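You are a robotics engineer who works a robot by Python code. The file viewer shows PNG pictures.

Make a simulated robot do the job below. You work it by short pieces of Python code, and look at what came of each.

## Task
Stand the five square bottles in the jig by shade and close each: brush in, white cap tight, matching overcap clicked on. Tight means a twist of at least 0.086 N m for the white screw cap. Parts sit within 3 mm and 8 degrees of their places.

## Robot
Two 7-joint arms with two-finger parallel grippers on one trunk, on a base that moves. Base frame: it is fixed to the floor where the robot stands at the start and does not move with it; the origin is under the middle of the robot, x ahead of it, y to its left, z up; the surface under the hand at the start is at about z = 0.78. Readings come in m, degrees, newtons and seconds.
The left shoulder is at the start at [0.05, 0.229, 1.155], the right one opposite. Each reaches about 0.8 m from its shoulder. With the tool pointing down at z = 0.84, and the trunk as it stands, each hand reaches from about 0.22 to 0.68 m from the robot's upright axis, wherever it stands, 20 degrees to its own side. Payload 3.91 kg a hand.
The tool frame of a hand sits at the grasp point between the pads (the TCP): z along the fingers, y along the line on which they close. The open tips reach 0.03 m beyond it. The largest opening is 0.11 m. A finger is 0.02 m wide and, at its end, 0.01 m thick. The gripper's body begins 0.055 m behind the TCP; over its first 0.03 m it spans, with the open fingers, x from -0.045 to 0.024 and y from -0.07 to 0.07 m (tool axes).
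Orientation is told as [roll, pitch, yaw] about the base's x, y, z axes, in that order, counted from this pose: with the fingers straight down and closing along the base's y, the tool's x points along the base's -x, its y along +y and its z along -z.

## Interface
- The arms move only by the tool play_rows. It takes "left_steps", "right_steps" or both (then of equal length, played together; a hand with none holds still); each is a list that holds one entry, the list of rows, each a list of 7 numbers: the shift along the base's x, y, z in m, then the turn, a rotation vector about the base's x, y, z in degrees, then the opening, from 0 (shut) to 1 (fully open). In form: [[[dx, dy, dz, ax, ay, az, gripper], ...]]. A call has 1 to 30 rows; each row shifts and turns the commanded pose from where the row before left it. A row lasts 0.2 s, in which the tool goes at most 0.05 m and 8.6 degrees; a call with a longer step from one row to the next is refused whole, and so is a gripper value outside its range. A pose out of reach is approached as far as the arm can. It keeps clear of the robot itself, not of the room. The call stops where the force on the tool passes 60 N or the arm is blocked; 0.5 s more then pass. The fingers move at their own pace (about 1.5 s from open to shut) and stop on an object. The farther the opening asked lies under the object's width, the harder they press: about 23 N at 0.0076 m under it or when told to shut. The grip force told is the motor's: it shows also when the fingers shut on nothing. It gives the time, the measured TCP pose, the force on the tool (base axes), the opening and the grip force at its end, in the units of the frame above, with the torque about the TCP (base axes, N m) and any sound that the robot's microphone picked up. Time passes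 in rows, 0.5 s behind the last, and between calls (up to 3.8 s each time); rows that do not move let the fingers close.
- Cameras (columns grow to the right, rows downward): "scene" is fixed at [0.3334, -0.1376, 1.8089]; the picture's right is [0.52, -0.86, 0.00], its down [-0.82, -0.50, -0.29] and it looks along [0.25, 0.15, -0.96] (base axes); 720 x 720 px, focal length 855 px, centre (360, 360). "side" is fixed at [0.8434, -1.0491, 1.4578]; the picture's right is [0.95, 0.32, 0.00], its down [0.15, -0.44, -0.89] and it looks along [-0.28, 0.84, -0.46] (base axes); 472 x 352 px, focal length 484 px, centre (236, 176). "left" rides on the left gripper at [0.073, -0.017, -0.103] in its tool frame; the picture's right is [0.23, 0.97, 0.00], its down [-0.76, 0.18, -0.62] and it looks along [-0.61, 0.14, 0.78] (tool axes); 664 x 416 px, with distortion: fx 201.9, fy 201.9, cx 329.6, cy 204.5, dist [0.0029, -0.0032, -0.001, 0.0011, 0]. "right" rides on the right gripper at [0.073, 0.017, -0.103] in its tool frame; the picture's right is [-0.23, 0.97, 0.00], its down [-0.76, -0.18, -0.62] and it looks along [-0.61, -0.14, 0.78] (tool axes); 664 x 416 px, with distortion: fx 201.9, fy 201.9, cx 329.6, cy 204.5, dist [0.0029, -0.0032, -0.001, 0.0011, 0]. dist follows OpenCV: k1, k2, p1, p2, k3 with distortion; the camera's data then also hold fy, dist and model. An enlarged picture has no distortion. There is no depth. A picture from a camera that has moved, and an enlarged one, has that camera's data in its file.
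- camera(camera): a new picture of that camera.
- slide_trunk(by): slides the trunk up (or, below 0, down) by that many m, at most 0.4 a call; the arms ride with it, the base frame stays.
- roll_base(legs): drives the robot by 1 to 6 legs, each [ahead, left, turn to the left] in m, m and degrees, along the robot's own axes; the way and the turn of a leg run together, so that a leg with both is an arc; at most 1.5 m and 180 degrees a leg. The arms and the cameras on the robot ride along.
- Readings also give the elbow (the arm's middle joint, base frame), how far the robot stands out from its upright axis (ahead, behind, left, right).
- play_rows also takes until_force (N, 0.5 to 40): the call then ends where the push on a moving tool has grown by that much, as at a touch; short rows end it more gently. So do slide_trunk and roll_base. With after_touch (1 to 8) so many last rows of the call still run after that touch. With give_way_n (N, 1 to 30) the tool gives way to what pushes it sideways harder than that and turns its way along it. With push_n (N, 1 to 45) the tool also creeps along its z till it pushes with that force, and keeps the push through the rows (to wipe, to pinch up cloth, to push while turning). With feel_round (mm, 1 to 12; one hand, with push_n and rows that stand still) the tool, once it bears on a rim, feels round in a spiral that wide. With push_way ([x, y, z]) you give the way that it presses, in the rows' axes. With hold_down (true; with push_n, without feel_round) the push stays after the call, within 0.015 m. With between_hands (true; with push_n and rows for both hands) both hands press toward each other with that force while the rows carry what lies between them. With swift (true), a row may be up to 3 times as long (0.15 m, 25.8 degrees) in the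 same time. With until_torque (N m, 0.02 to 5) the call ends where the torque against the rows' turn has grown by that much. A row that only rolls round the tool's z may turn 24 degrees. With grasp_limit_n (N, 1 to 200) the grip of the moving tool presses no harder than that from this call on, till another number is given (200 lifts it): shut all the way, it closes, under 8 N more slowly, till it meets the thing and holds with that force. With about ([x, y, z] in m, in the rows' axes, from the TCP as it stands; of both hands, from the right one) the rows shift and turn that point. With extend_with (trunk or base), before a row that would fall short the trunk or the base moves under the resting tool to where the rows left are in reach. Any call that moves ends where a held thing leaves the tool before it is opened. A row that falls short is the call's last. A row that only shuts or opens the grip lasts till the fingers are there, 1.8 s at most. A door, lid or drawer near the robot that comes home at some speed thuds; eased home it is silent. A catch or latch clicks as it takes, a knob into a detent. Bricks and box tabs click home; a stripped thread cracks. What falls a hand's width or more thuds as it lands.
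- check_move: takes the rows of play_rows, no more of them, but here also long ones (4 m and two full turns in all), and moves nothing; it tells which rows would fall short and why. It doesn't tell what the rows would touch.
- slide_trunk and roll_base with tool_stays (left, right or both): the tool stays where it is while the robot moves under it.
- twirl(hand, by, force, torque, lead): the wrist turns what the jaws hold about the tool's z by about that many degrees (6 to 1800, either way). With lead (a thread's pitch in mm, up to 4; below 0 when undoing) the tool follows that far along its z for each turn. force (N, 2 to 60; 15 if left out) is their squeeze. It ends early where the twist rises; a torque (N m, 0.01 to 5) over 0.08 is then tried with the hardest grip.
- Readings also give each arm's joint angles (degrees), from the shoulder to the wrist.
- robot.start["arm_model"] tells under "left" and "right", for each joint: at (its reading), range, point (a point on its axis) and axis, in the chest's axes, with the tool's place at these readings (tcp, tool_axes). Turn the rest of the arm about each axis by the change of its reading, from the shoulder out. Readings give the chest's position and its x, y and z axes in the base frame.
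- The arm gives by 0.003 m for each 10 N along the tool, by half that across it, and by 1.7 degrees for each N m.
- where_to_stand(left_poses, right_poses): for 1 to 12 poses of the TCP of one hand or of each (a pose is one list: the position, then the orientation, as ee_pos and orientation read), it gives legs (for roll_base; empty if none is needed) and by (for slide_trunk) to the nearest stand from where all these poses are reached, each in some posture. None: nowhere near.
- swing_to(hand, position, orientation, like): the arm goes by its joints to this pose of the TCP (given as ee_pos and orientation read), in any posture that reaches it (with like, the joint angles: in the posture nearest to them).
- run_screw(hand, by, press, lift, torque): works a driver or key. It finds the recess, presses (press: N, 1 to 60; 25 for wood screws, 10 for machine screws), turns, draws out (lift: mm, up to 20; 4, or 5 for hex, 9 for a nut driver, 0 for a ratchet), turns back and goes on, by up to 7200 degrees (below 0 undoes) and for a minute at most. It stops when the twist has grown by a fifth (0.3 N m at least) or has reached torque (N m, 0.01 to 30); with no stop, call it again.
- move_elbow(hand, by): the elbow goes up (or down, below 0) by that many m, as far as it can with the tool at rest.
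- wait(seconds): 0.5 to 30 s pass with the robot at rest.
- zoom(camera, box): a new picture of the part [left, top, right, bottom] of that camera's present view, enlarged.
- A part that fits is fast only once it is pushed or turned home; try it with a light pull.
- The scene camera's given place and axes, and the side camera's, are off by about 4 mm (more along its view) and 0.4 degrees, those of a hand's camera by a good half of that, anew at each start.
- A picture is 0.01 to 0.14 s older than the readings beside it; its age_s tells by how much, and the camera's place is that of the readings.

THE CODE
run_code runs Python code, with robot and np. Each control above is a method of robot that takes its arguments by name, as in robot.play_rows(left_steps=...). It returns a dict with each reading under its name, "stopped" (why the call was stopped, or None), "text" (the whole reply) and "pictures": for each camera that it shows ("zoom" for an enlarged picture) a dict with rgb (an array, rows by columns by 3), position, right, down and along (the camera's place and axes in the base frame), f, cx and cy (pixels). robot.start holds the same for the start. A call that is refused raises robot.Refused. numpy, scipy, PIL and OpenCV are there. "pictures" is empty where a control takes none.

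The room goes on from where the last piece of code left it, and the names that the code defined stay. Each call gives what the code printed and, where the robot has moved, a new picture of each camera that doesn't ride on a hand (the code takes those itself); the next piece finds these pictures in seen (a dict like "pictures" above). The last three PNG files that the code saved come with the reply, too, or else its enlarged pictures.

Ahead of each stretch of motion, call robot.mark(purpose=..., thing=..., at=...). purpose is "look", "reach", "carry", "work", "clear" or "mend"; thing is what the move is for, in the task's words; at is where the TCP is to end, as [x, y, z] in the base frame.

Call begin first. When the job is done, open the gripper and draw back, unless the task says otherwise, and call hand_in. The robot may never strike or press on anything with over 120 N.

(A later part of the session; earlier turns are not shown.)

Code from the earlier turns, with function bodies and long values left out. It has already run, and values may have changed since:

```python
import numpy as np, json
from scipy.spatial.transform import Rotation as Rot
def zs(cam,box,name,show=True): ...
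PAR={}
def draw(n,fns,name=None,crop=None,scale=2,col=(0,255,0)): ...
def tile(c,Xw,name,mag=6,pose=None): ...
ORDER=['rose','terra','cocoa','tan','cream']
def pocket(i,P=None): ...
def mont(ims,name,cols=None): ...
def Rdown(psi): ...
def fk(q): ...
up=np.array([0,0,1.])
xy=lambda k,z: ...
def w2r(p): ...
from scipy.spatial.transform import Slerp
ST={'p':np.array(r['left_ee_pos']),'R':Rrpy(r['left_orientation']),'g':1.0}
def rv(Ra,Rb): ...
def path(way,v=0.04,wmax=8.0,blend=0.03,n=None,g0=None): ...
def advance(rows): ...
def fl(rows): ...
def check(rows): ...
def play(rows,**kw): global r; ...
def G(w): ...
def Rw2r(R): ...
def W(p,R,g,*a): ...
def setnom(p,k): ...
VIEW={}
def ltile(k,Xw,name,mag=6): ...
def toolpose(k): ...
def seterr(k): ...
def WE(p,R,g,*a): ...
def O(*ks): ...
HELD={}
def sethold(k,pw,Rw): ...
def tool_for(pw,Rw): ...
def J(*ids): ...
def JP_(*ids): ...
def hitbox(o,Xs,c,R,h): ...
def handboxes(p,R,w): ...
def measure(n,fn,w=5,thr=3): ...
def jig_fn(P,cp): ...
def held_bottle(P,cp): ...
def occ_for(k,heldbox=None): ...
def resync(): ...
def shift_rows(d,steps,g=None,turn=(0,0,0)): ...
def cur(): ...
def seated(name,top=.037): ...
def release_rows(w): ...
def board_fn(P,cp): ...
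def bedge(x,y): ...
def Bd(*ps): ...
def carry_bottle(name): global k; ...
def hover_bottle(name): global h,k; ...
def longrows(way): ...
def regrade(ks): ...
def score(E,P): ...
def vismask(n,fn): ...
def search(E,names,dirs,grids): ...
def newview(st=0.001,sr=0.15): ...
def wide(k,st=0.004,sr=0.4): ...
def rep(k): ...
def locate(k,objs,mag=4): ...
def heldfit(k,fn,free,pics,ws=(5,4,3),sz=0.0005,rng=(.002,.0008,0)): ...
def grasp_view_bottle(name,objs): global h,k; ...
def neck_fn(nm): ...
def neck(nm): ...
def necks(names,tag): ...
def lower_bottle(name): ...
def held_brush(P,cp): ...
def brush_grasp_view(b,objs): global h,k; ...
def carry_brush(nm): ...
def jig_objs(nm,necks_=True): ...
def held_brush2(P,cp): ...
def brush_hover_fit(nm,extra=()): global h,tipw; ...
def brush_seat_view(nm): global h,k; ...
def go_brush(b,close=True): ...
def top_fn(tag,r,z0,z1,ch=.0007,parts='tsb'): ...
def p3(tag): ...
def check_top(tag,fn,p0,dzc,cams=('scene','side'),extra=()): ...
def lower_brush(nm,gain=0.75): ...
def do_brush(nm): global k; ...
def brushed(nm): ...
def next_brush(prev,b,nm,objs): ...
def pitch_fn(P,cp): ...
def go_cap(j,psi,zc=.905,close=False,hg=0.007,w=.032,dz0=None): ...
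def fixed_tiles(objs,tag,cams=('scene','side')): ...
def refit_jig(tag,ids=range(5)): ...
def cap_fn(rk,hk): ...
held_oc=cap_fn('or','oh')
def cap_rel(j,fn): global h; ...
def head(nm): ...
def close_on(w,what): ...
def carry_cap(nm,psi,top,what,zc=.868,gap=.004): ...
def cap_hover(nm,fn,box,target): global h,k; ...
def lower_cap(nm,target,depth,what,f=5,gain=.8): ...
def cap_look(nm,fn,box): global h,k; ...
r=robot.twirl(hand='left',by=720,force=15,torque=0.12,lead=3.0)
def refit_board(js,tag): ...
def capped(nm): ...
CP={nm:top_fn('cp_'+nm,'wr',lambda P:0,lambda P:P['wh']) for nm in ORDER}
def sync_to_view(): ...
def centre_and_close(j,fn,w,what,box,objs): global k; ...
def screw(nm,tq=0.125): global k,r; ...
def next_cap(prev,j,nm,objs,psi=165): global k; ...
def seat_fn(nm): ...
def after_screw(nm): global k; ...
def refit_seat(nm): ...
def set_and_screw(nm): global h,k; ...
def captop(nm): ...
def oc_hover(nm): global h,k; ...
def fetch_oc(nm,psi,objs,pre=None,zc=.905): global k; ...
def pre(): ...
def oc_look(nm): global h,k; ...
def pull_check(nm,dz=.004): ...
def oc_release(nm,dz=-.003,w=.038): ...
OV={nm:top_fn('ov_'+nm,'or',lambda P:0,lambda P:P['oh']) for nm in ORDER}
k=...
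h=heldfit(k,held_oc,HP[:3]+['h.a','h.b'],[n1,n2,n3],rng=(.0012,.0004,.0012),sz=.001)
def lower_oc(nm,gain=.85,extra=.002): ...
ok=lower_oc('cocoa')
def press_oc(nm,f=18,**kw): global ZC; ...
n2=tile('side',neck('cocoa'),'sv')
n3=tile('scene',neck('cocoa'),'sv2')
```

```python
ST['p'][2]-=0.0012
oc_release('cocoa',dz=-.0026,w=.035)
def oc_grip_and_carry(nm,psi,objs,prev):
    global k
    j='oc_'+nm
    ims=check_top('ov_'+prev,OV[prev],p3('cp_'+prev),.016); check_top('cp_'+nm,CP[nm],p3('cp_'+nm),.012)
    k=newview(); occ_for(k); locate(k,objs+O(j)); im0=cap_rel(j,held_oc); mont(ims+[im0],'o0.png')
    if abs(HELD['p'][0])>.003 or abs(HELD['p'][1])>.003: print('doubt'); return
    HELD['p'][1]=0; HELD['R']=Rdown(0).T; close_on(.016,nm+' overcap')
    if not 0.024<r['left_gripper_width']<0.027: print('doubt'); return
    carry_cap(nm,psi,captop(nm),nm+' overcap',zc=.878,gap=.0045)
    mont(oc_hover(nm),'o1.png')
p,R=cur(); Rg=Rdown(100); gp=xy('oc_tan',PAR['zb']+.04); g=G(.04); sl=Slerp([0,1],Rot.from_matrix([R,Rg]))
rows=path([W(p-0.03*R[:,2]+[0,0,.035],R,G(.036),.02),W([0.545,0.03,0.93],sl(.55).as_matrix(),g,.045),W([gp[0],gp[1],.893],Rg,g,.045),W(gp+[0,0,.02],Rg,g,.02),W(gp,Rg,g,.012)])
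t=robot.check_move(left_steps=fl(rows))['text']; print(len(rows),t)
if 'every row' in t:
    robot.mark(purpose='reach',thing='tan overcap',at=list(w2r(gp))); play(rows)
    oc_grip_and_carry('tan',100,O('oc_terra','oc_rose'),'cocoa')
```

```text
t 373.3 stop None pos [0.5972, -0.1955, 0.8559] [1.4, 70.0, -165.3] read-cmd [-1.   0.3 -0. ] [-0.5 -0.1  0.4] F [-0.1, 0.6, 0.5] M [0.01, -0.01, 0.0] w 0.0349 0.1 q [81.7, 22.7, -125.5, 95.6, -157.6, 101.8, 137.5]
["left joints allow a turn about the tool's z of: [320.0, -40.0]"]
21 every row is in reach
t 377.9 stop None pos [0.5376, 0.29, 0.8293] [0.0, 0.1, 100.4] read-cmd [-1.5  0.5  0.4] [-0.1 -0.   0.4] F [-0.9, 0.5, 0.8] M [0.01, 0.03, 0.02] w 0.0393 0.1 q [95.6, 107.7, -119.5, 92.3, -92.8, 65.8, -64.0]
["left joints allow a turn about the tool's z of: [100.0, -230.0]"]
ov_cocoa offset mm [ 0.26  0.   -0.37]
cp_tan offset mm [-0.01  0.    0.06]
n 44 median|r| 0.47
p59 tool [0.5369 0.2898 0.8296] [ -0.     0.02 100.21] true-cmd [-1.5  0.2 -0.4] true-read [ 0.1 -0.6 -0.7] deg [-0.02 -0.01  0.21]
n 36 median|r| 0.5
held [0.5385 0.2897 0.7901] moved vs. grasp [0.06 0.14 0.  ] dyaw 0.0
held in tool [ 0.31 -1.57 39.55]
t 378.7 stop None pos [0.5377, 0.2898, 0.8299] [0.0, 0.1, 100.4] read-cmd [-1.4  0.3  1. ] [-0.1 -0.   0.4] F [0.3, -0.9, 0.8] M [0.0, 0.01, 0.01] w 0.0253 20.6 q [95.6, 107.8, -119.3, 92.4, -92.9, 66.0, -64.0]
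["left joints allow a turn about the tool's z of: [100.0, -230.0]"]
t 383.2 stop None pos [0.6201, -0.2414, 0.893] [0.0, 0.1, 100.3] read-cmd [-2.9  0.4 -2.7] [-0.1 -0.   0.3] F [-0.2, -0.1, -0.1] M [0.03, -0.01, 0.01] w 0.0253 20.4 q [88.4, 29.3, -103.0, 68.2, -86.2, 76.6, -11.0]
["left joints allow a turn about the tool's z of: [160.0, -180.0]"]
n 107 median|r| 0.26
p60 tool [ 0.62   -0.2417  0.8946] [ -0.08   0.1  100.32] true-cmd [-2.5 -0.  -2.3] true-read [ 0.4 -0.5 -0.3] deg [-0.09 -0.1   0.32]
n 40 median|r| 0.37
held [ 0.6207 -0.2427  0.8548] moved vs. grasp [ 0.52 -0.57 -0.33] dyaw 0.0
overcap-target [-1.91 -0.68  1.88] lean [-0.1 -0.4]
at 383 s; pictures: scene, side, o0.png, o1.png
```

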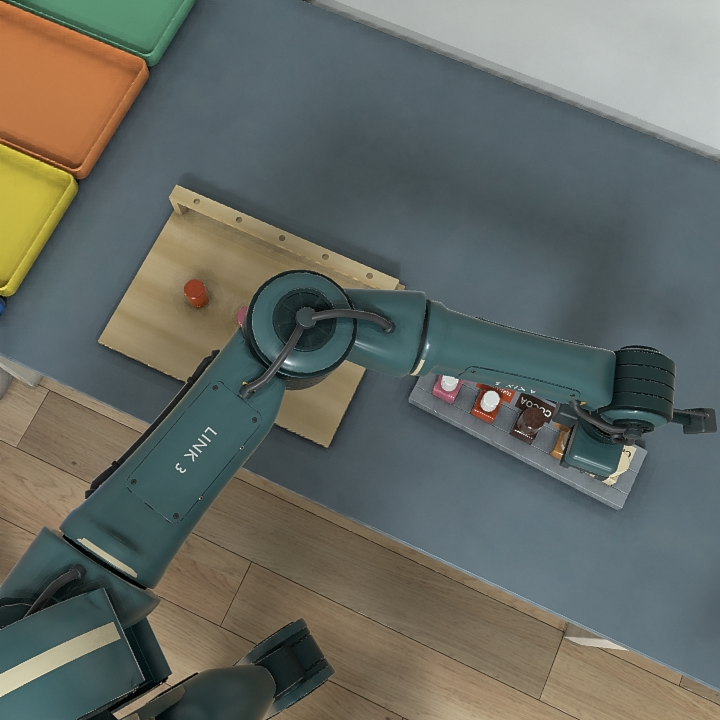

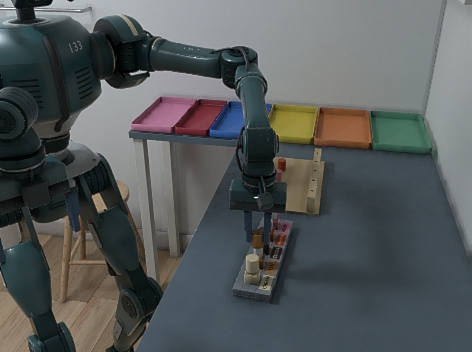

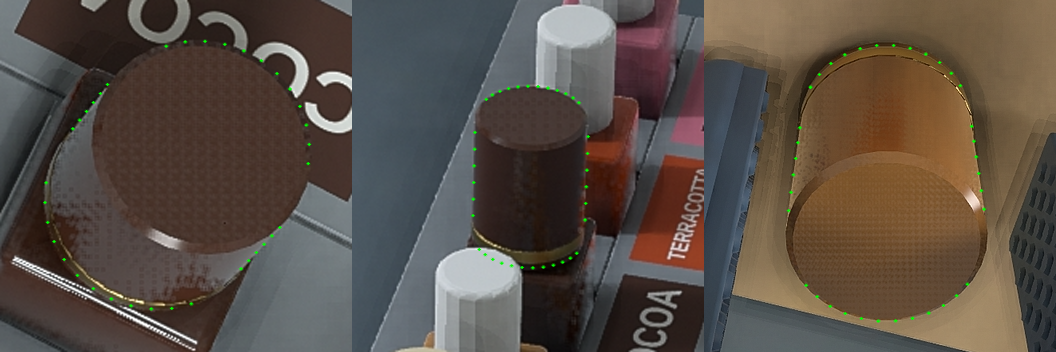

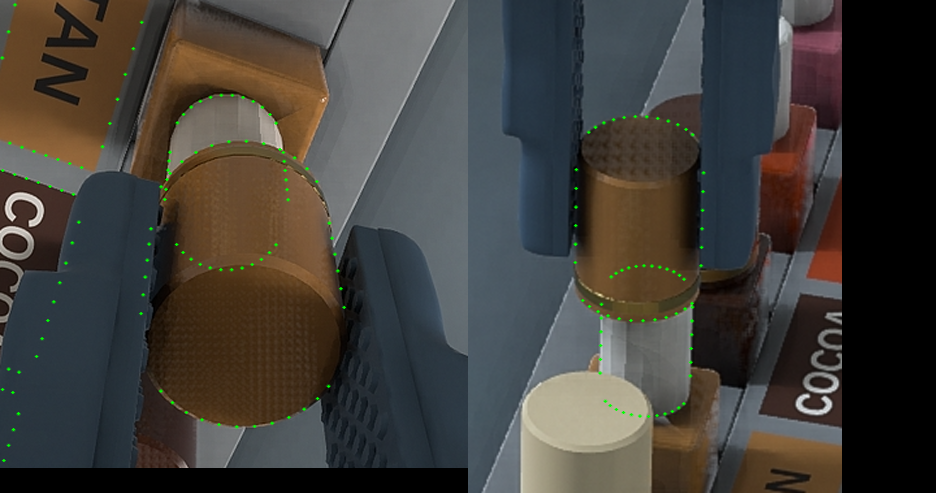

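```python
def lower_oc(nm,gain=.9,extra=.002):
    target=captop(nm); d=(target-h)*gain; dz=p3('cp_'+nm)[2]-h[2]-extra; n=int(np.ceil(-(dz+.002)/.0035))
    rows=shift_rows(d,[0,-.002]+[(dz+.002)/n]*n)
    robot.mark(purpose='carry',thing=nm+' overcap',at=list(ST['p']+[d[0],d[1],dz+extra])); play(rows,until_force=6)
    if r['stopped']: resync()
    z=h[2]+r['left_ee_pos'][2]-VIEW[k]['r']['left_ee_pos'][2]-p3('cp_'+nm)[2]; print('bottom over white cap bottom, mm',round(z*1000,1)); return z<.004
def finish_oc(nm,cz=.00055):
    if not lower_oc(nm): mont(oc_look(nm),'o1.png'); return False
    snapped=press_oc(nm,18); print('snap',snapped)
    if not snapped: mont(oc_look(nm),'o1.png'); return False
    f=r['left_wrist_force'][2]; z=r['left_ee_pos'][2]; ST['p'][2]=z-f*cz
    mont(pull_check(nm,f*cz+.003),'o1.png'); global RISE; RISE=r['left_ee_pos'][2]-z; return True
print(finish_oc('tan',.0005))
```

```text
t 385.4 stop None pos [0.6231, -0.2408, 0.8679] [0.0, 0.1, 100.4] read-cmd [-1.7  0.4  1.3] [-0.1 -0.   0.4] F [0.2, 0.9, 4.3] M [-0.01, 0.08, 0.0] w 0.0253 20.8 q [85.6, 28.3, -103.5, 65.6, -87.2, 74.1, -12.2]
["left joints allow a turn about the tool's z of: [160.0, -180.0]"]
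bottom over white cap bottom, mm 2.0
t 386.6 stop None pos [0.6232, -0.241, 0.8669] [0.0, 0.1, 100.4] read-cmd [-1.6  0.2  0.3] [-0.1 -0.   0.4] F [-3.9, 4.0, 18.8] M [0.16, 0.2, 0.01] w 0.0253 20.6 q [85.2, 27.9, -103.3, 64.8, -87.1, 74.1, -12.7]
["left joints allow a turn about the tool's z of: [160.0, -180.0]", 'heard: snap']
snap True
t 387.5 stop None pos [0.6241, -0.2411, 0.8676] [0.0, 0.3, 100.6] read-cmd [-0.7  0.1 -2.3] [-0.3 -0.1  0.6] F [-0.2, -0.9, -1.2] M [-0.08, 0.02, 0.01] w 0.0253 20.2 q [85.6, 28.6, -103.2, 66.0, -87.2, 74.1, -12.2]
["left joints allow a turn about the tool's z of: [160.0, -180.0]"]
hand rose mm 0.7
True
at 387 s; pictures: scene, side, o1.png
```

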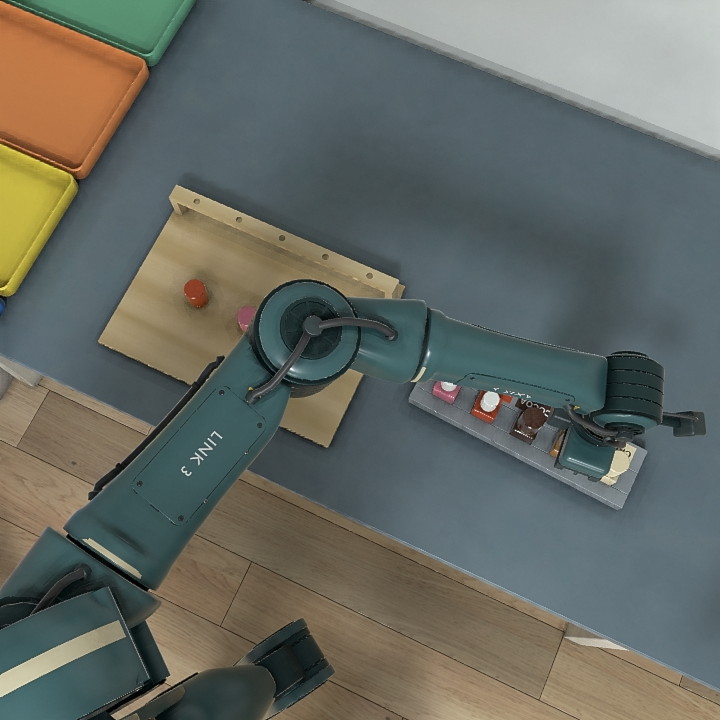

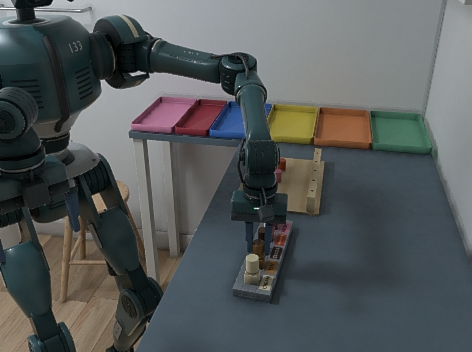

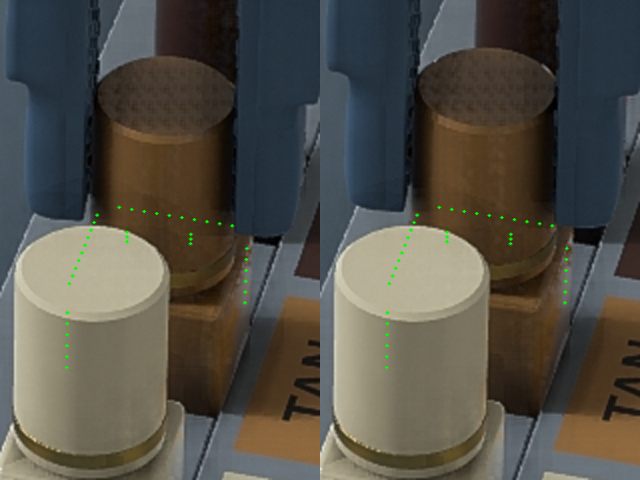

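```python
ST['p']+=[-.001,0,-.0015]
oc_release('tan',dz=-.002)
go_cap('oc_terra',100,hg=.010,w=.040,zc=.912)
oc_grip_and_carry('terra',100,O('oc_rose'),'tan')
```

```text
t 388.3 stop None pos [0.624, -0.2404, 0.8666] [0.1, -0.1, 100.5] read-cmd [0.2 0.8 0.2] [0.1 0.1 0.5] F [-0.4, -0.1, 0.1] M [-0.01, 0.03, 0.0] w 0.0384 0.0 q [85.4, 28.2, -103.3, 65.4, -87.1, 74.3, -12.4]
["left joints allow a turn about the tool's z of: [160.0, -180.0]"]
t 392.1 stop None pos [0.5571, 0.2438, 0.829] [0.0, 0.0, 100.4] read-cmd [-0.5  1.4  0.1] [-0.  -0.   0.4] F [-0.3, 0.2, 0.0] M [0.01, 0.01, -0.04] w 0.0399 0.0 q [86.7, 101.2, -112.4, 94.8, -91.5, 64.4, -56.0]
["left joints allow a turn about the tool's z of: [110.0, -220.0]"]
ov_tan offset mm [ 0.13  0.55 -0.82]
cp_terra offset mm [-0.   -0.01 -0.04]
n 40 median|r| 0.4
p61 tool [0.5562 0.2435 0.83  ] [  0.    -0.06 100.13] true-cmd [-0.8  1.  -0.1] true-read [ 0.4 -0.3 -0.4] deg [0.06 0.01 0.13]
n 36 median|r| 0.72
held [0.557  0.2426 0.7901] moved vs. grasp [-0.03  0.09  0.  ] dyaw 0.0
held in tool [ 1.04 -0.64 39.88]
t 392.9 stop None pos [0.5574, 0.2439, 0.8292] [0.0, 0.0, 100.4] read-cmd [-0.2  1.5  0.3] [-0.  -0.   0.4] F [0.0, -0.1, -1.1] M [0.0, -0.01, -0.05] w 0.0253 20.7 q [86.7, 101.2, -112.3, 94.7, -91.5, 64.4, -56.0]
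["left joints allow a turn about the tool's z of: [110.0, -220.0]"]
t 396.6 stop None pos [0.6168, -0.1365, 0.8955] [-0.2, 0.1, 100.5] read-cmd [-0.5  0.6 -0.5] [-0.1 -0.2  0.5] F [-0.2, 0.1, -0.6] M [0.01, 0.01, 0.03] w 0.0252 20.7 q [89.3, 48.4, -102.4, 85.7, -89.5, 77.0, -12.4]
["left joints allow a turn about the tool's z of: [160.0, -180.0]"]
n 106 median|r| 0.24
p62 tool [ 0.6165 -0.1364  0.8962] [ -0.06   0.12 100.28] true-cmd [-0.3  0.6 -0.9] true-read [-0.2 -0.9 -0.3] deg [-0.1  -0.08  0.28]
n 39 median|r| 0.24
held [ 0.6171 -0.1377  0.8562] moved vs. grasp [ 0.39 -0.2  -0.16] dyaw 0.0
overcap-target [0.18 0.33 3.42] lean [-0.3 -0.1]
at 397 s; pictures: scene, side, o0.png, o1.png
```

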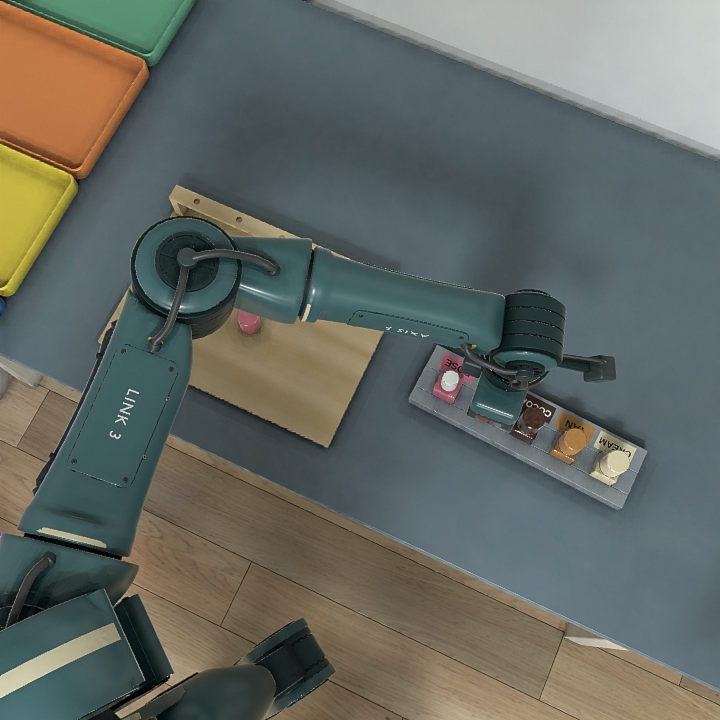

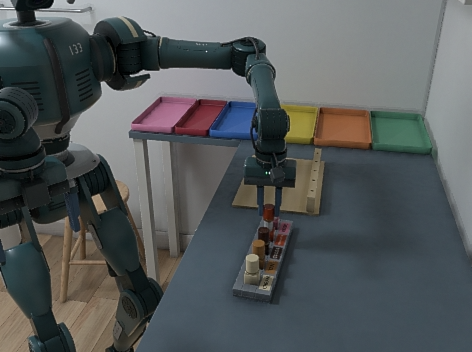

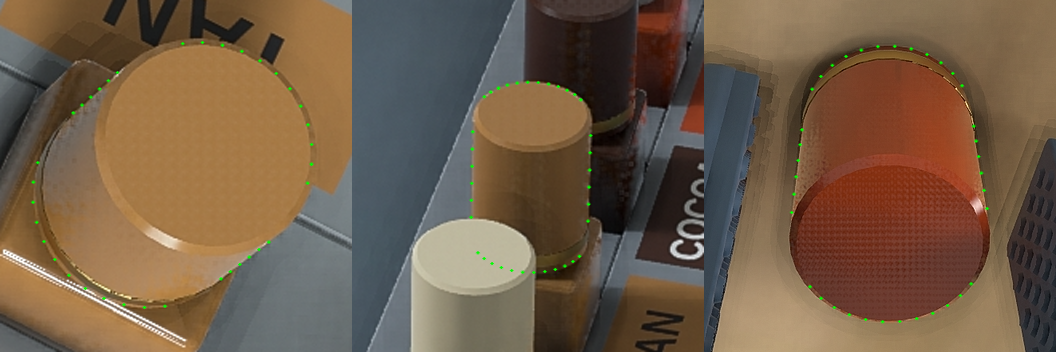

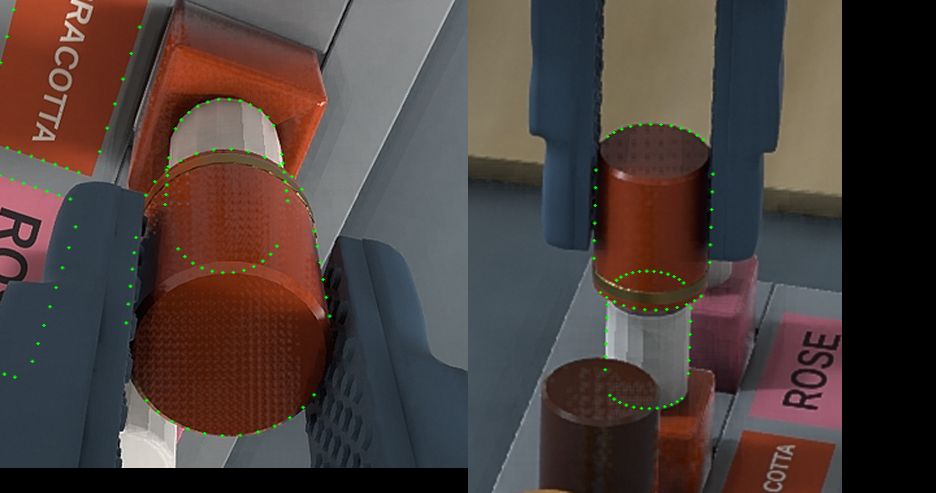

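```python
print(finish_oc('terra',.00053))
```

```text
t 399.1 stop None pos [0.617, -0.1366, 0.8685] [-0.2, 0.2, 100.5] read-cmd [-0.1  0.8  3.2] [-0.2 -0.2  0.5] F [-0.5, 0.6, 4.5] M [0.01, 0.02, -0.05] w 0.0252 20.9 q [86.2, 47.4, -103.0, 84.1, -91.0, 73.9, -12.5]
["left joints allow a turn about the tool's z of: [160.0, -180.0]"]
bottom over white cap bottom, mm 1.7
t 400.3 stop None pos [0.6165, -0.1372, 0.8664] [-0.2, 0.1, 100.5] read-cmd [-0.6  0.2  1.1] [-0.1 -0.2  0.5] F [-2.5, 4.2, 18.0] M [0.15, 0.16, 0.02] w 0.0253 20.8 q [85.9, 47.1, -102.9, 83.5, -91.0, 73.8, -12.8]
["left joints allow a turn about the tool's z of: [160.0, -180.0]", 'heard: snap']
snap True
t 401.2 stop None pos [0.6161, -0.1384, 0.8692] [-0.2, 0.1, 100.5] read-cmd [-1.  -1.  -0.2] [-0.1 -0.2  0.5] F [0.4, -0.3, -0.1] M [-0.01, -0.07, -0.03] w 0.0252 20.5 q [86.4, 47.5, -102.7, 84.4, -91.1, 74.3, -12.5]
["left joints allow a turn about the tool's z of: [160.0, -180.0]"]
hand rose mm 2.8
True
at 401 s; pictures: scene, side, o1.png
```

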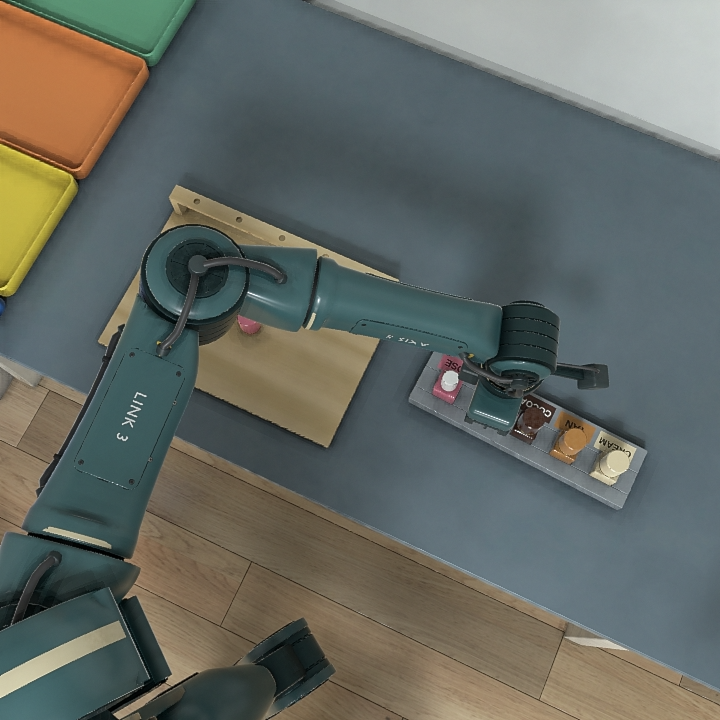

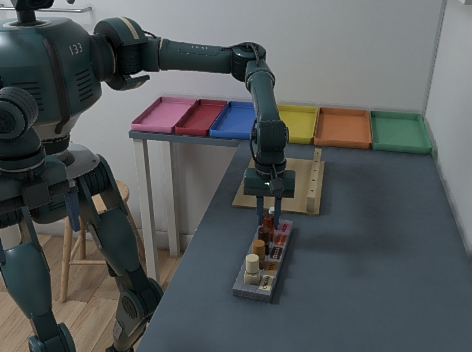

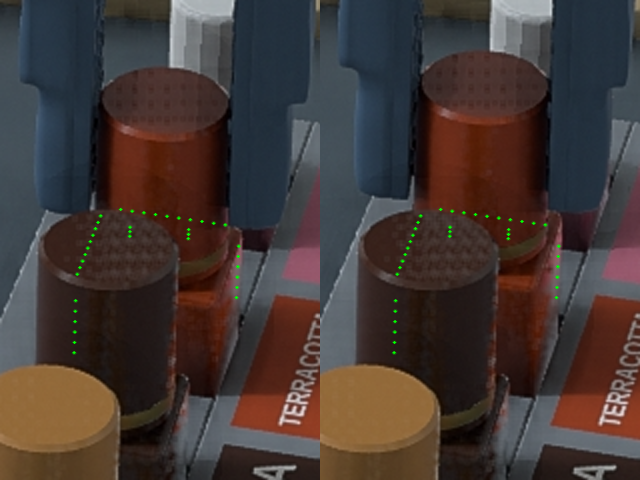

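```python
oc_release('terra',dz=-.003)
go_cap('oc_rose',100,hg=.010,w=.040,zc=.912)
oc_grip_and_carry('rose',100,[],'terra')
```

```text
t 401.9 stop None pos [0.6168, -0.137, 0.8677] [-0.1, 0.1, 100.5] read-cmd [-0.3  0.4  1.3] [-0.1 -0.1  0.5] F [0.4, 0.1, 0.2] M [0.01, -0.02, 0.02] w 0.038 0.1 q [86.0, 47.4, -102.8, 84.0, -91.1, 73.9, -12.6]
["left joints allow a turn about the tool's z of: [160.0, -180.0]"]
t 405.0 stop None pos [0.5611, 0.1657, 0.8298] [-0.2, 0.1, 100.5] read-cmd [-1.3 -0.9  0.9] [-0.1 -0.2  0.5] F [0.5, -0.1, 0.4] M [0.04, 0.02, 0.02] w 0.04 0.0 q [79.9, 93.6, -106.6, 100.7, -94.6, 63.5, -41.7]
["left joints allow a turn about the tool's z of: [130.0, -210.0]"]
ov_terra offset mm [ 0.26 -0.35 -0.28]
cp_rose offset mm [-0.01 -0.01 -0.03]
n 24 median|r| 0.13
p63 tool [0.5618 0.1664 0.8305] [-0.03 -0.01 99.98] true-cmd [-0.  -0.2  0.4] true-read [0.8 0.4 0.1] deg [ 0.02 -0.03 -0.02]
n 34 median|r| 0.31
held [0.5618 0.1667 0.7901] moved vs. grasp [-0.01  0.04  0.  ] dyaw 0.0
held in tool [-0.26 -0.04 40.38]
t 405.7 stop None pos [0.561, 0.1658, 0.8298] [-0.2, 0.1, 100.5] read-cmd [-1.4 -0.8  0.9] [-0.1 -0.2  0.5] F [0.1, -0.4, -0.2] M [-0.03, 0.01, 0.01] w 0.0247 20.0 q [79.8, 93.6, -106.6, 100.7, -94.6, 63.5, -41.7]
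["left joints allow a turn about the tool's z of: [130.0, -210.0]"]
t 408.8 stop None pos [0.6148, -0.0868, 0.8973] [-0.2, 0.1, 100.5] read-cmd [ 0.1 -0.4  0.8] [-0.1 -0.2  0.5] F [-0.1, 0.3, 0.2] M [-0.02, -0.02, 0.0] w 0.0247 19.9 q [87.2, 57.1, -99.6, 91.4, -91.9, 77.9, -15.1]
["left joints allow a turn about the tool's z of: [150.0, -180.0]"]
n 94 median|r| 0.25
p64 tool [ 0.6133 -0.0862  0.8972] [ -0.08   0.08 100.25] true-cmd [-0.9  0.1 -0.6] true-read [ 0.1  0.1 -0.9] deg [-0.06 -0.1   0.25]
n 39 median|r| 0.54
held [ 0.6138 -0.086   0.857 ] moved vs. grasp [ 0.49 -0.04  0.19] dyaw 0.0
overcap-target [-0.33 -0.01  4.14] lean [-0.1  0.1]
at 409 s; pictures: scene, side, o0.png, o1.png
```

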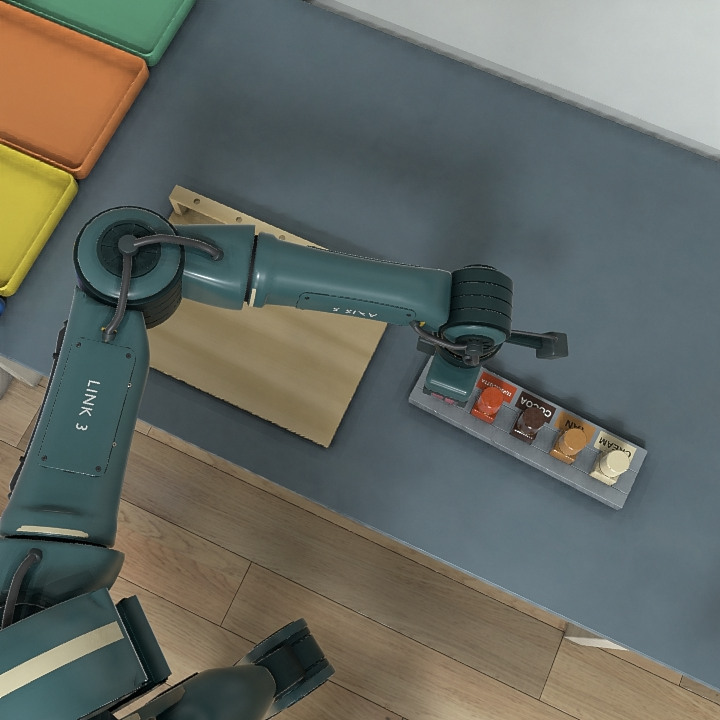

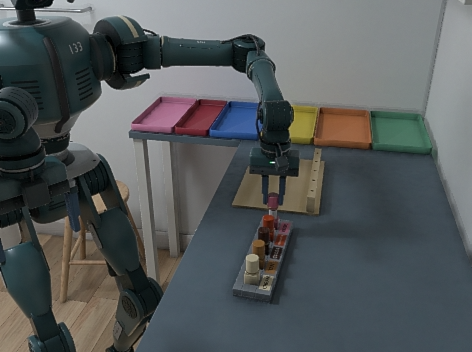

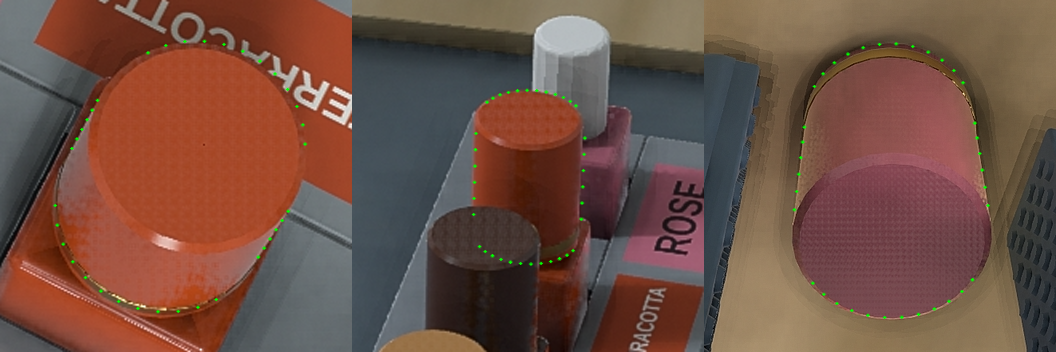

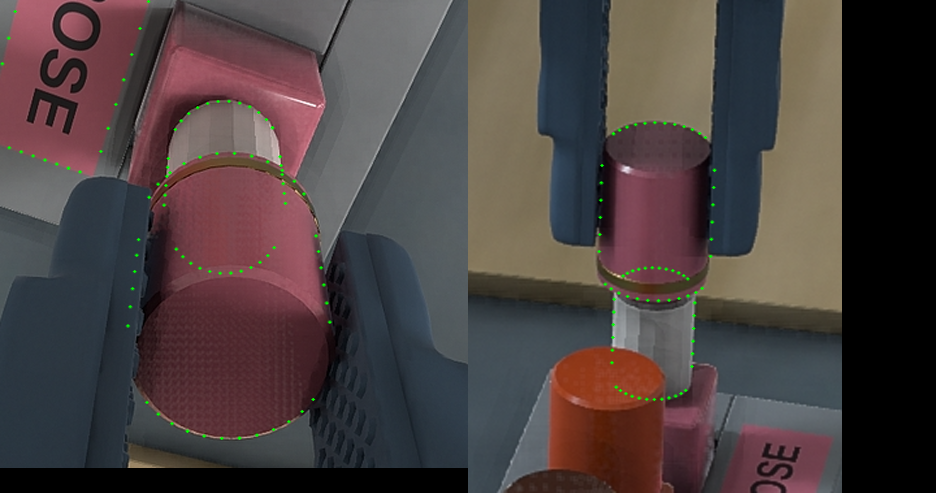

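```python
print(finish_oc('rose',.00053))
```

```text
t 411.4 stop None pos [0.6154, -0.0874, 0.8678] [-0.2, 0.2, 100.5] read-cmd [ 0.4 -1.   2.6] [-0.2 -0.2  0.5] F [-0.6, 0.2, 4.7] M [0.02, 0.0, 0.0] w 0.0247 20.1 q [85.5, 55.7, -102.6, 89.4, -92.5, 73.5, -15.5]
["left joints allow a turn about the tool's z of: [150.0, -180.0]"]
bottom over white cap bottom, mm -0.1
t 412.6 stop None pos [0.6135, -0.0874, 0.8659] [-0.3, 0.1, 100.5] read-cmd [-1.5 -1.   0.7] [-0.  -0.3  0.5] F [-3.0, 4.2, 17.2] M [0.16, 0.11, -0.01] w 0.0247 19.6 q [85.2, 55.5, -102.6, 89.0, -92.6, 73.4, -15.5]
["left joints allow a turn about the tool's z of: [150.0, -180.0]", 'heard: snap']
snap True
t 413.4 stop None pos [0.6143, -0.0875, 0.8692] [0.0, 0.1, 100.3] read-cmd [-0.7 -1.1  0.3] [-0.1 -0.   0.3] F [-0.2, -0.3, -0.6] M [0.0, 0.0, -0.01] w 0.0247 19.8 q [85.6, 55.8, -102.3, 89.6, -92.5, 73.9, -15.4]
["left joints allow a turn about the tool's z of: [150.0, -180.0]"]
hand rose mm 3.3
True
at 413 s; pictures: scene, side, o1.png
```

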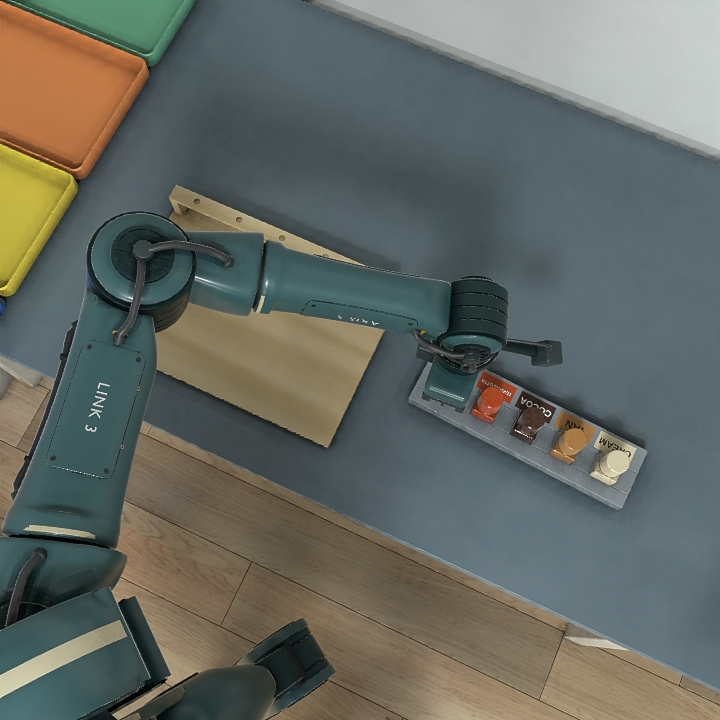

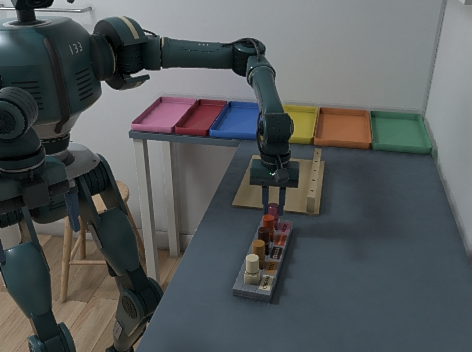

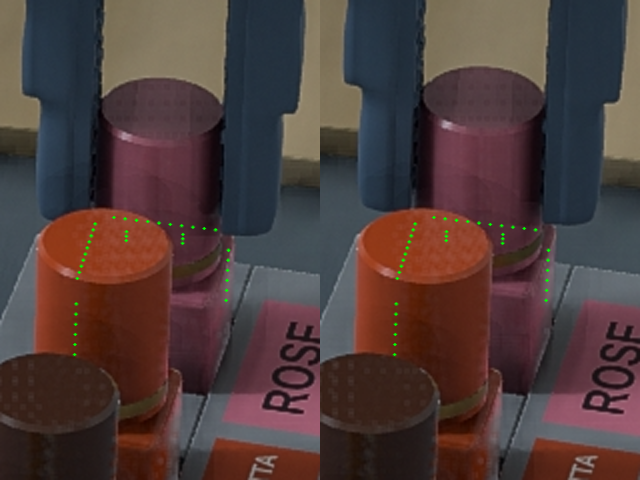

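```python
oc_release('rose',dz=-.0028)
p,R=cur(); end=np.array([0.54,0.08,1.0])
robot.mark(purpose='clear',thing='rose overcap',at=list(w2r(end)))
play(path([W(p+[0,0,.05],R,G(.05),.02),W(end,R,1.0,.04)]))
refit_jig('R9')
for nm in ORDER:
    check_top('ov_'+nm,OV[nm],p3('cp_'+nm)-up*.0003,.016); print(nm,'overcap vs pocket',np.round((p3('ov_'+nm)-pocket(nm))*1000,1))
zs('scene',[400,300,660,560],'o1'); zs('side',[205,200,335,300],'o2')
```

```text
t 414.0 stop None pos [0.6142, -0.0864, 0.8667] [-0.2, 0.0, 100.5] read-cmd [-0.8 -0.   0.6] [ 0.  -0.2  0.5] F [0.6, 0.4, -0.3] M [-0.02, -0.04, 0.01] w 0.038 0.1 q [85.3, 55.8, -102.4, 89.4, -92.6, 73.6, -15.4]
["left joints allow a turn about the tool's z of: [150.0, -180.0]"]
t 416.1 stop None pos [0.5404, 0.0789, 1.0038] [-0.1, 0.1, 100.3] read-cmd [-0.2 -1.   5. ] [-0.1 -0.1  0.3] F [-0.1, 0.4, 0.8] M [-0.02, 0.02, 0.01] w 0.11 0.0 q [100.9, 91.6, -92.7, 115.7, -86.8, 97.3, -25.5]
["left joints allow a turn about the tool's z of: [140.0, -190.0]"]
jig moved [ 0.02  0.01 -0.03]
ov_rose offset mm [ 0.29  0.08 -0.19]
rose overcap vs pocket [ 0.3  0.3 23.8]
ov_terra offset mm [-0.07 -0.22 -0.17]
terra overcap vs pocket [-0.  -0.1 23.7]
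ov_cocoa offset mm [ 0.24  0.02 -0.05]
cocoa overcap vs pocket [ 0.3  0.  23.8]
ov_tan offset mm [ 0.12  0.54 -0.53]
tan overcap vs pocket [ 0.2  0.5 23.5]
ov_cream offset mm [ 0.16 -0.24  0.11]
cream overcap vs pocket [-0.   0.  23.9]
at 416 s; pictures: scene, side, o1.png, o2.png
```

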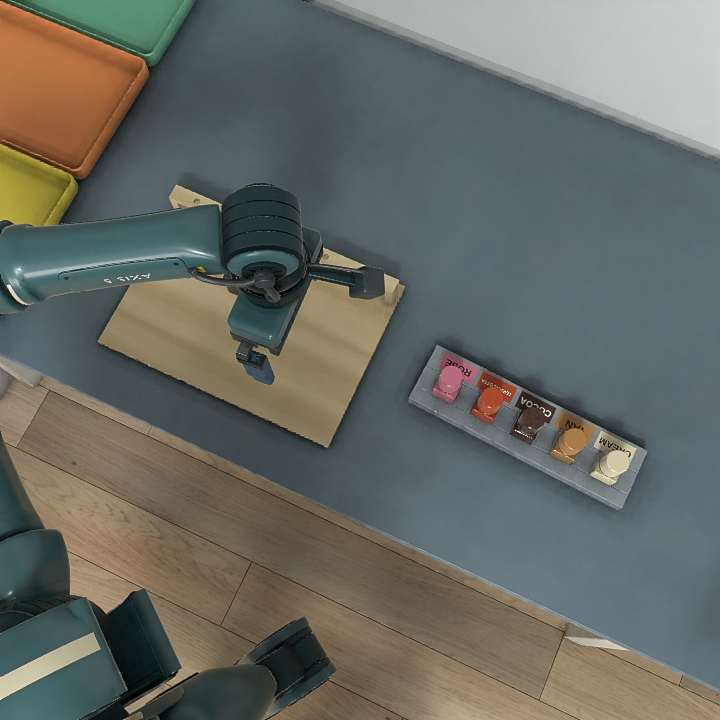

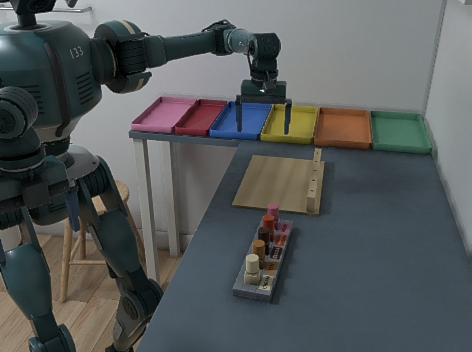

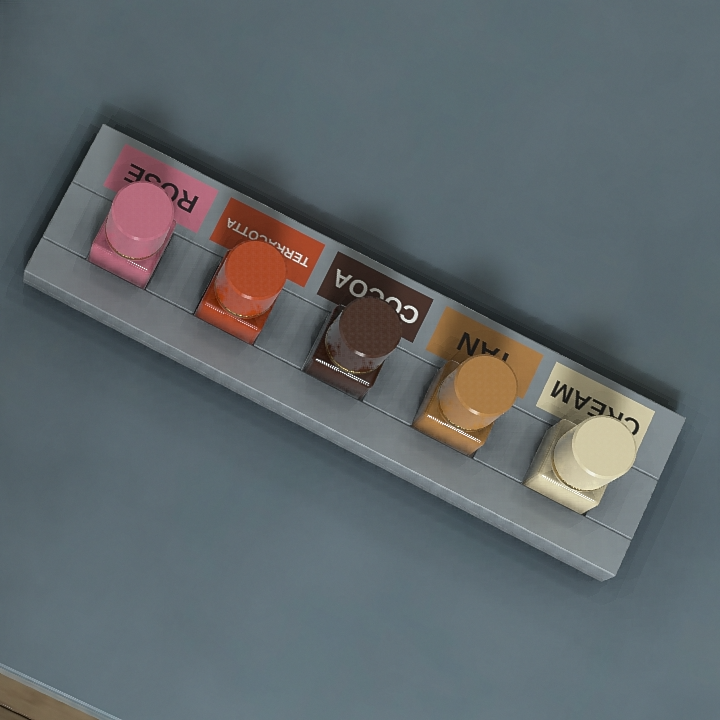

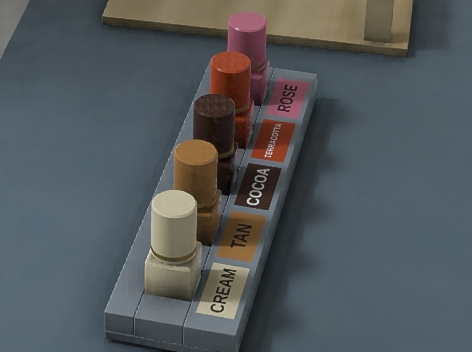

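Request:
hand_in()

```text
Handed in.
```

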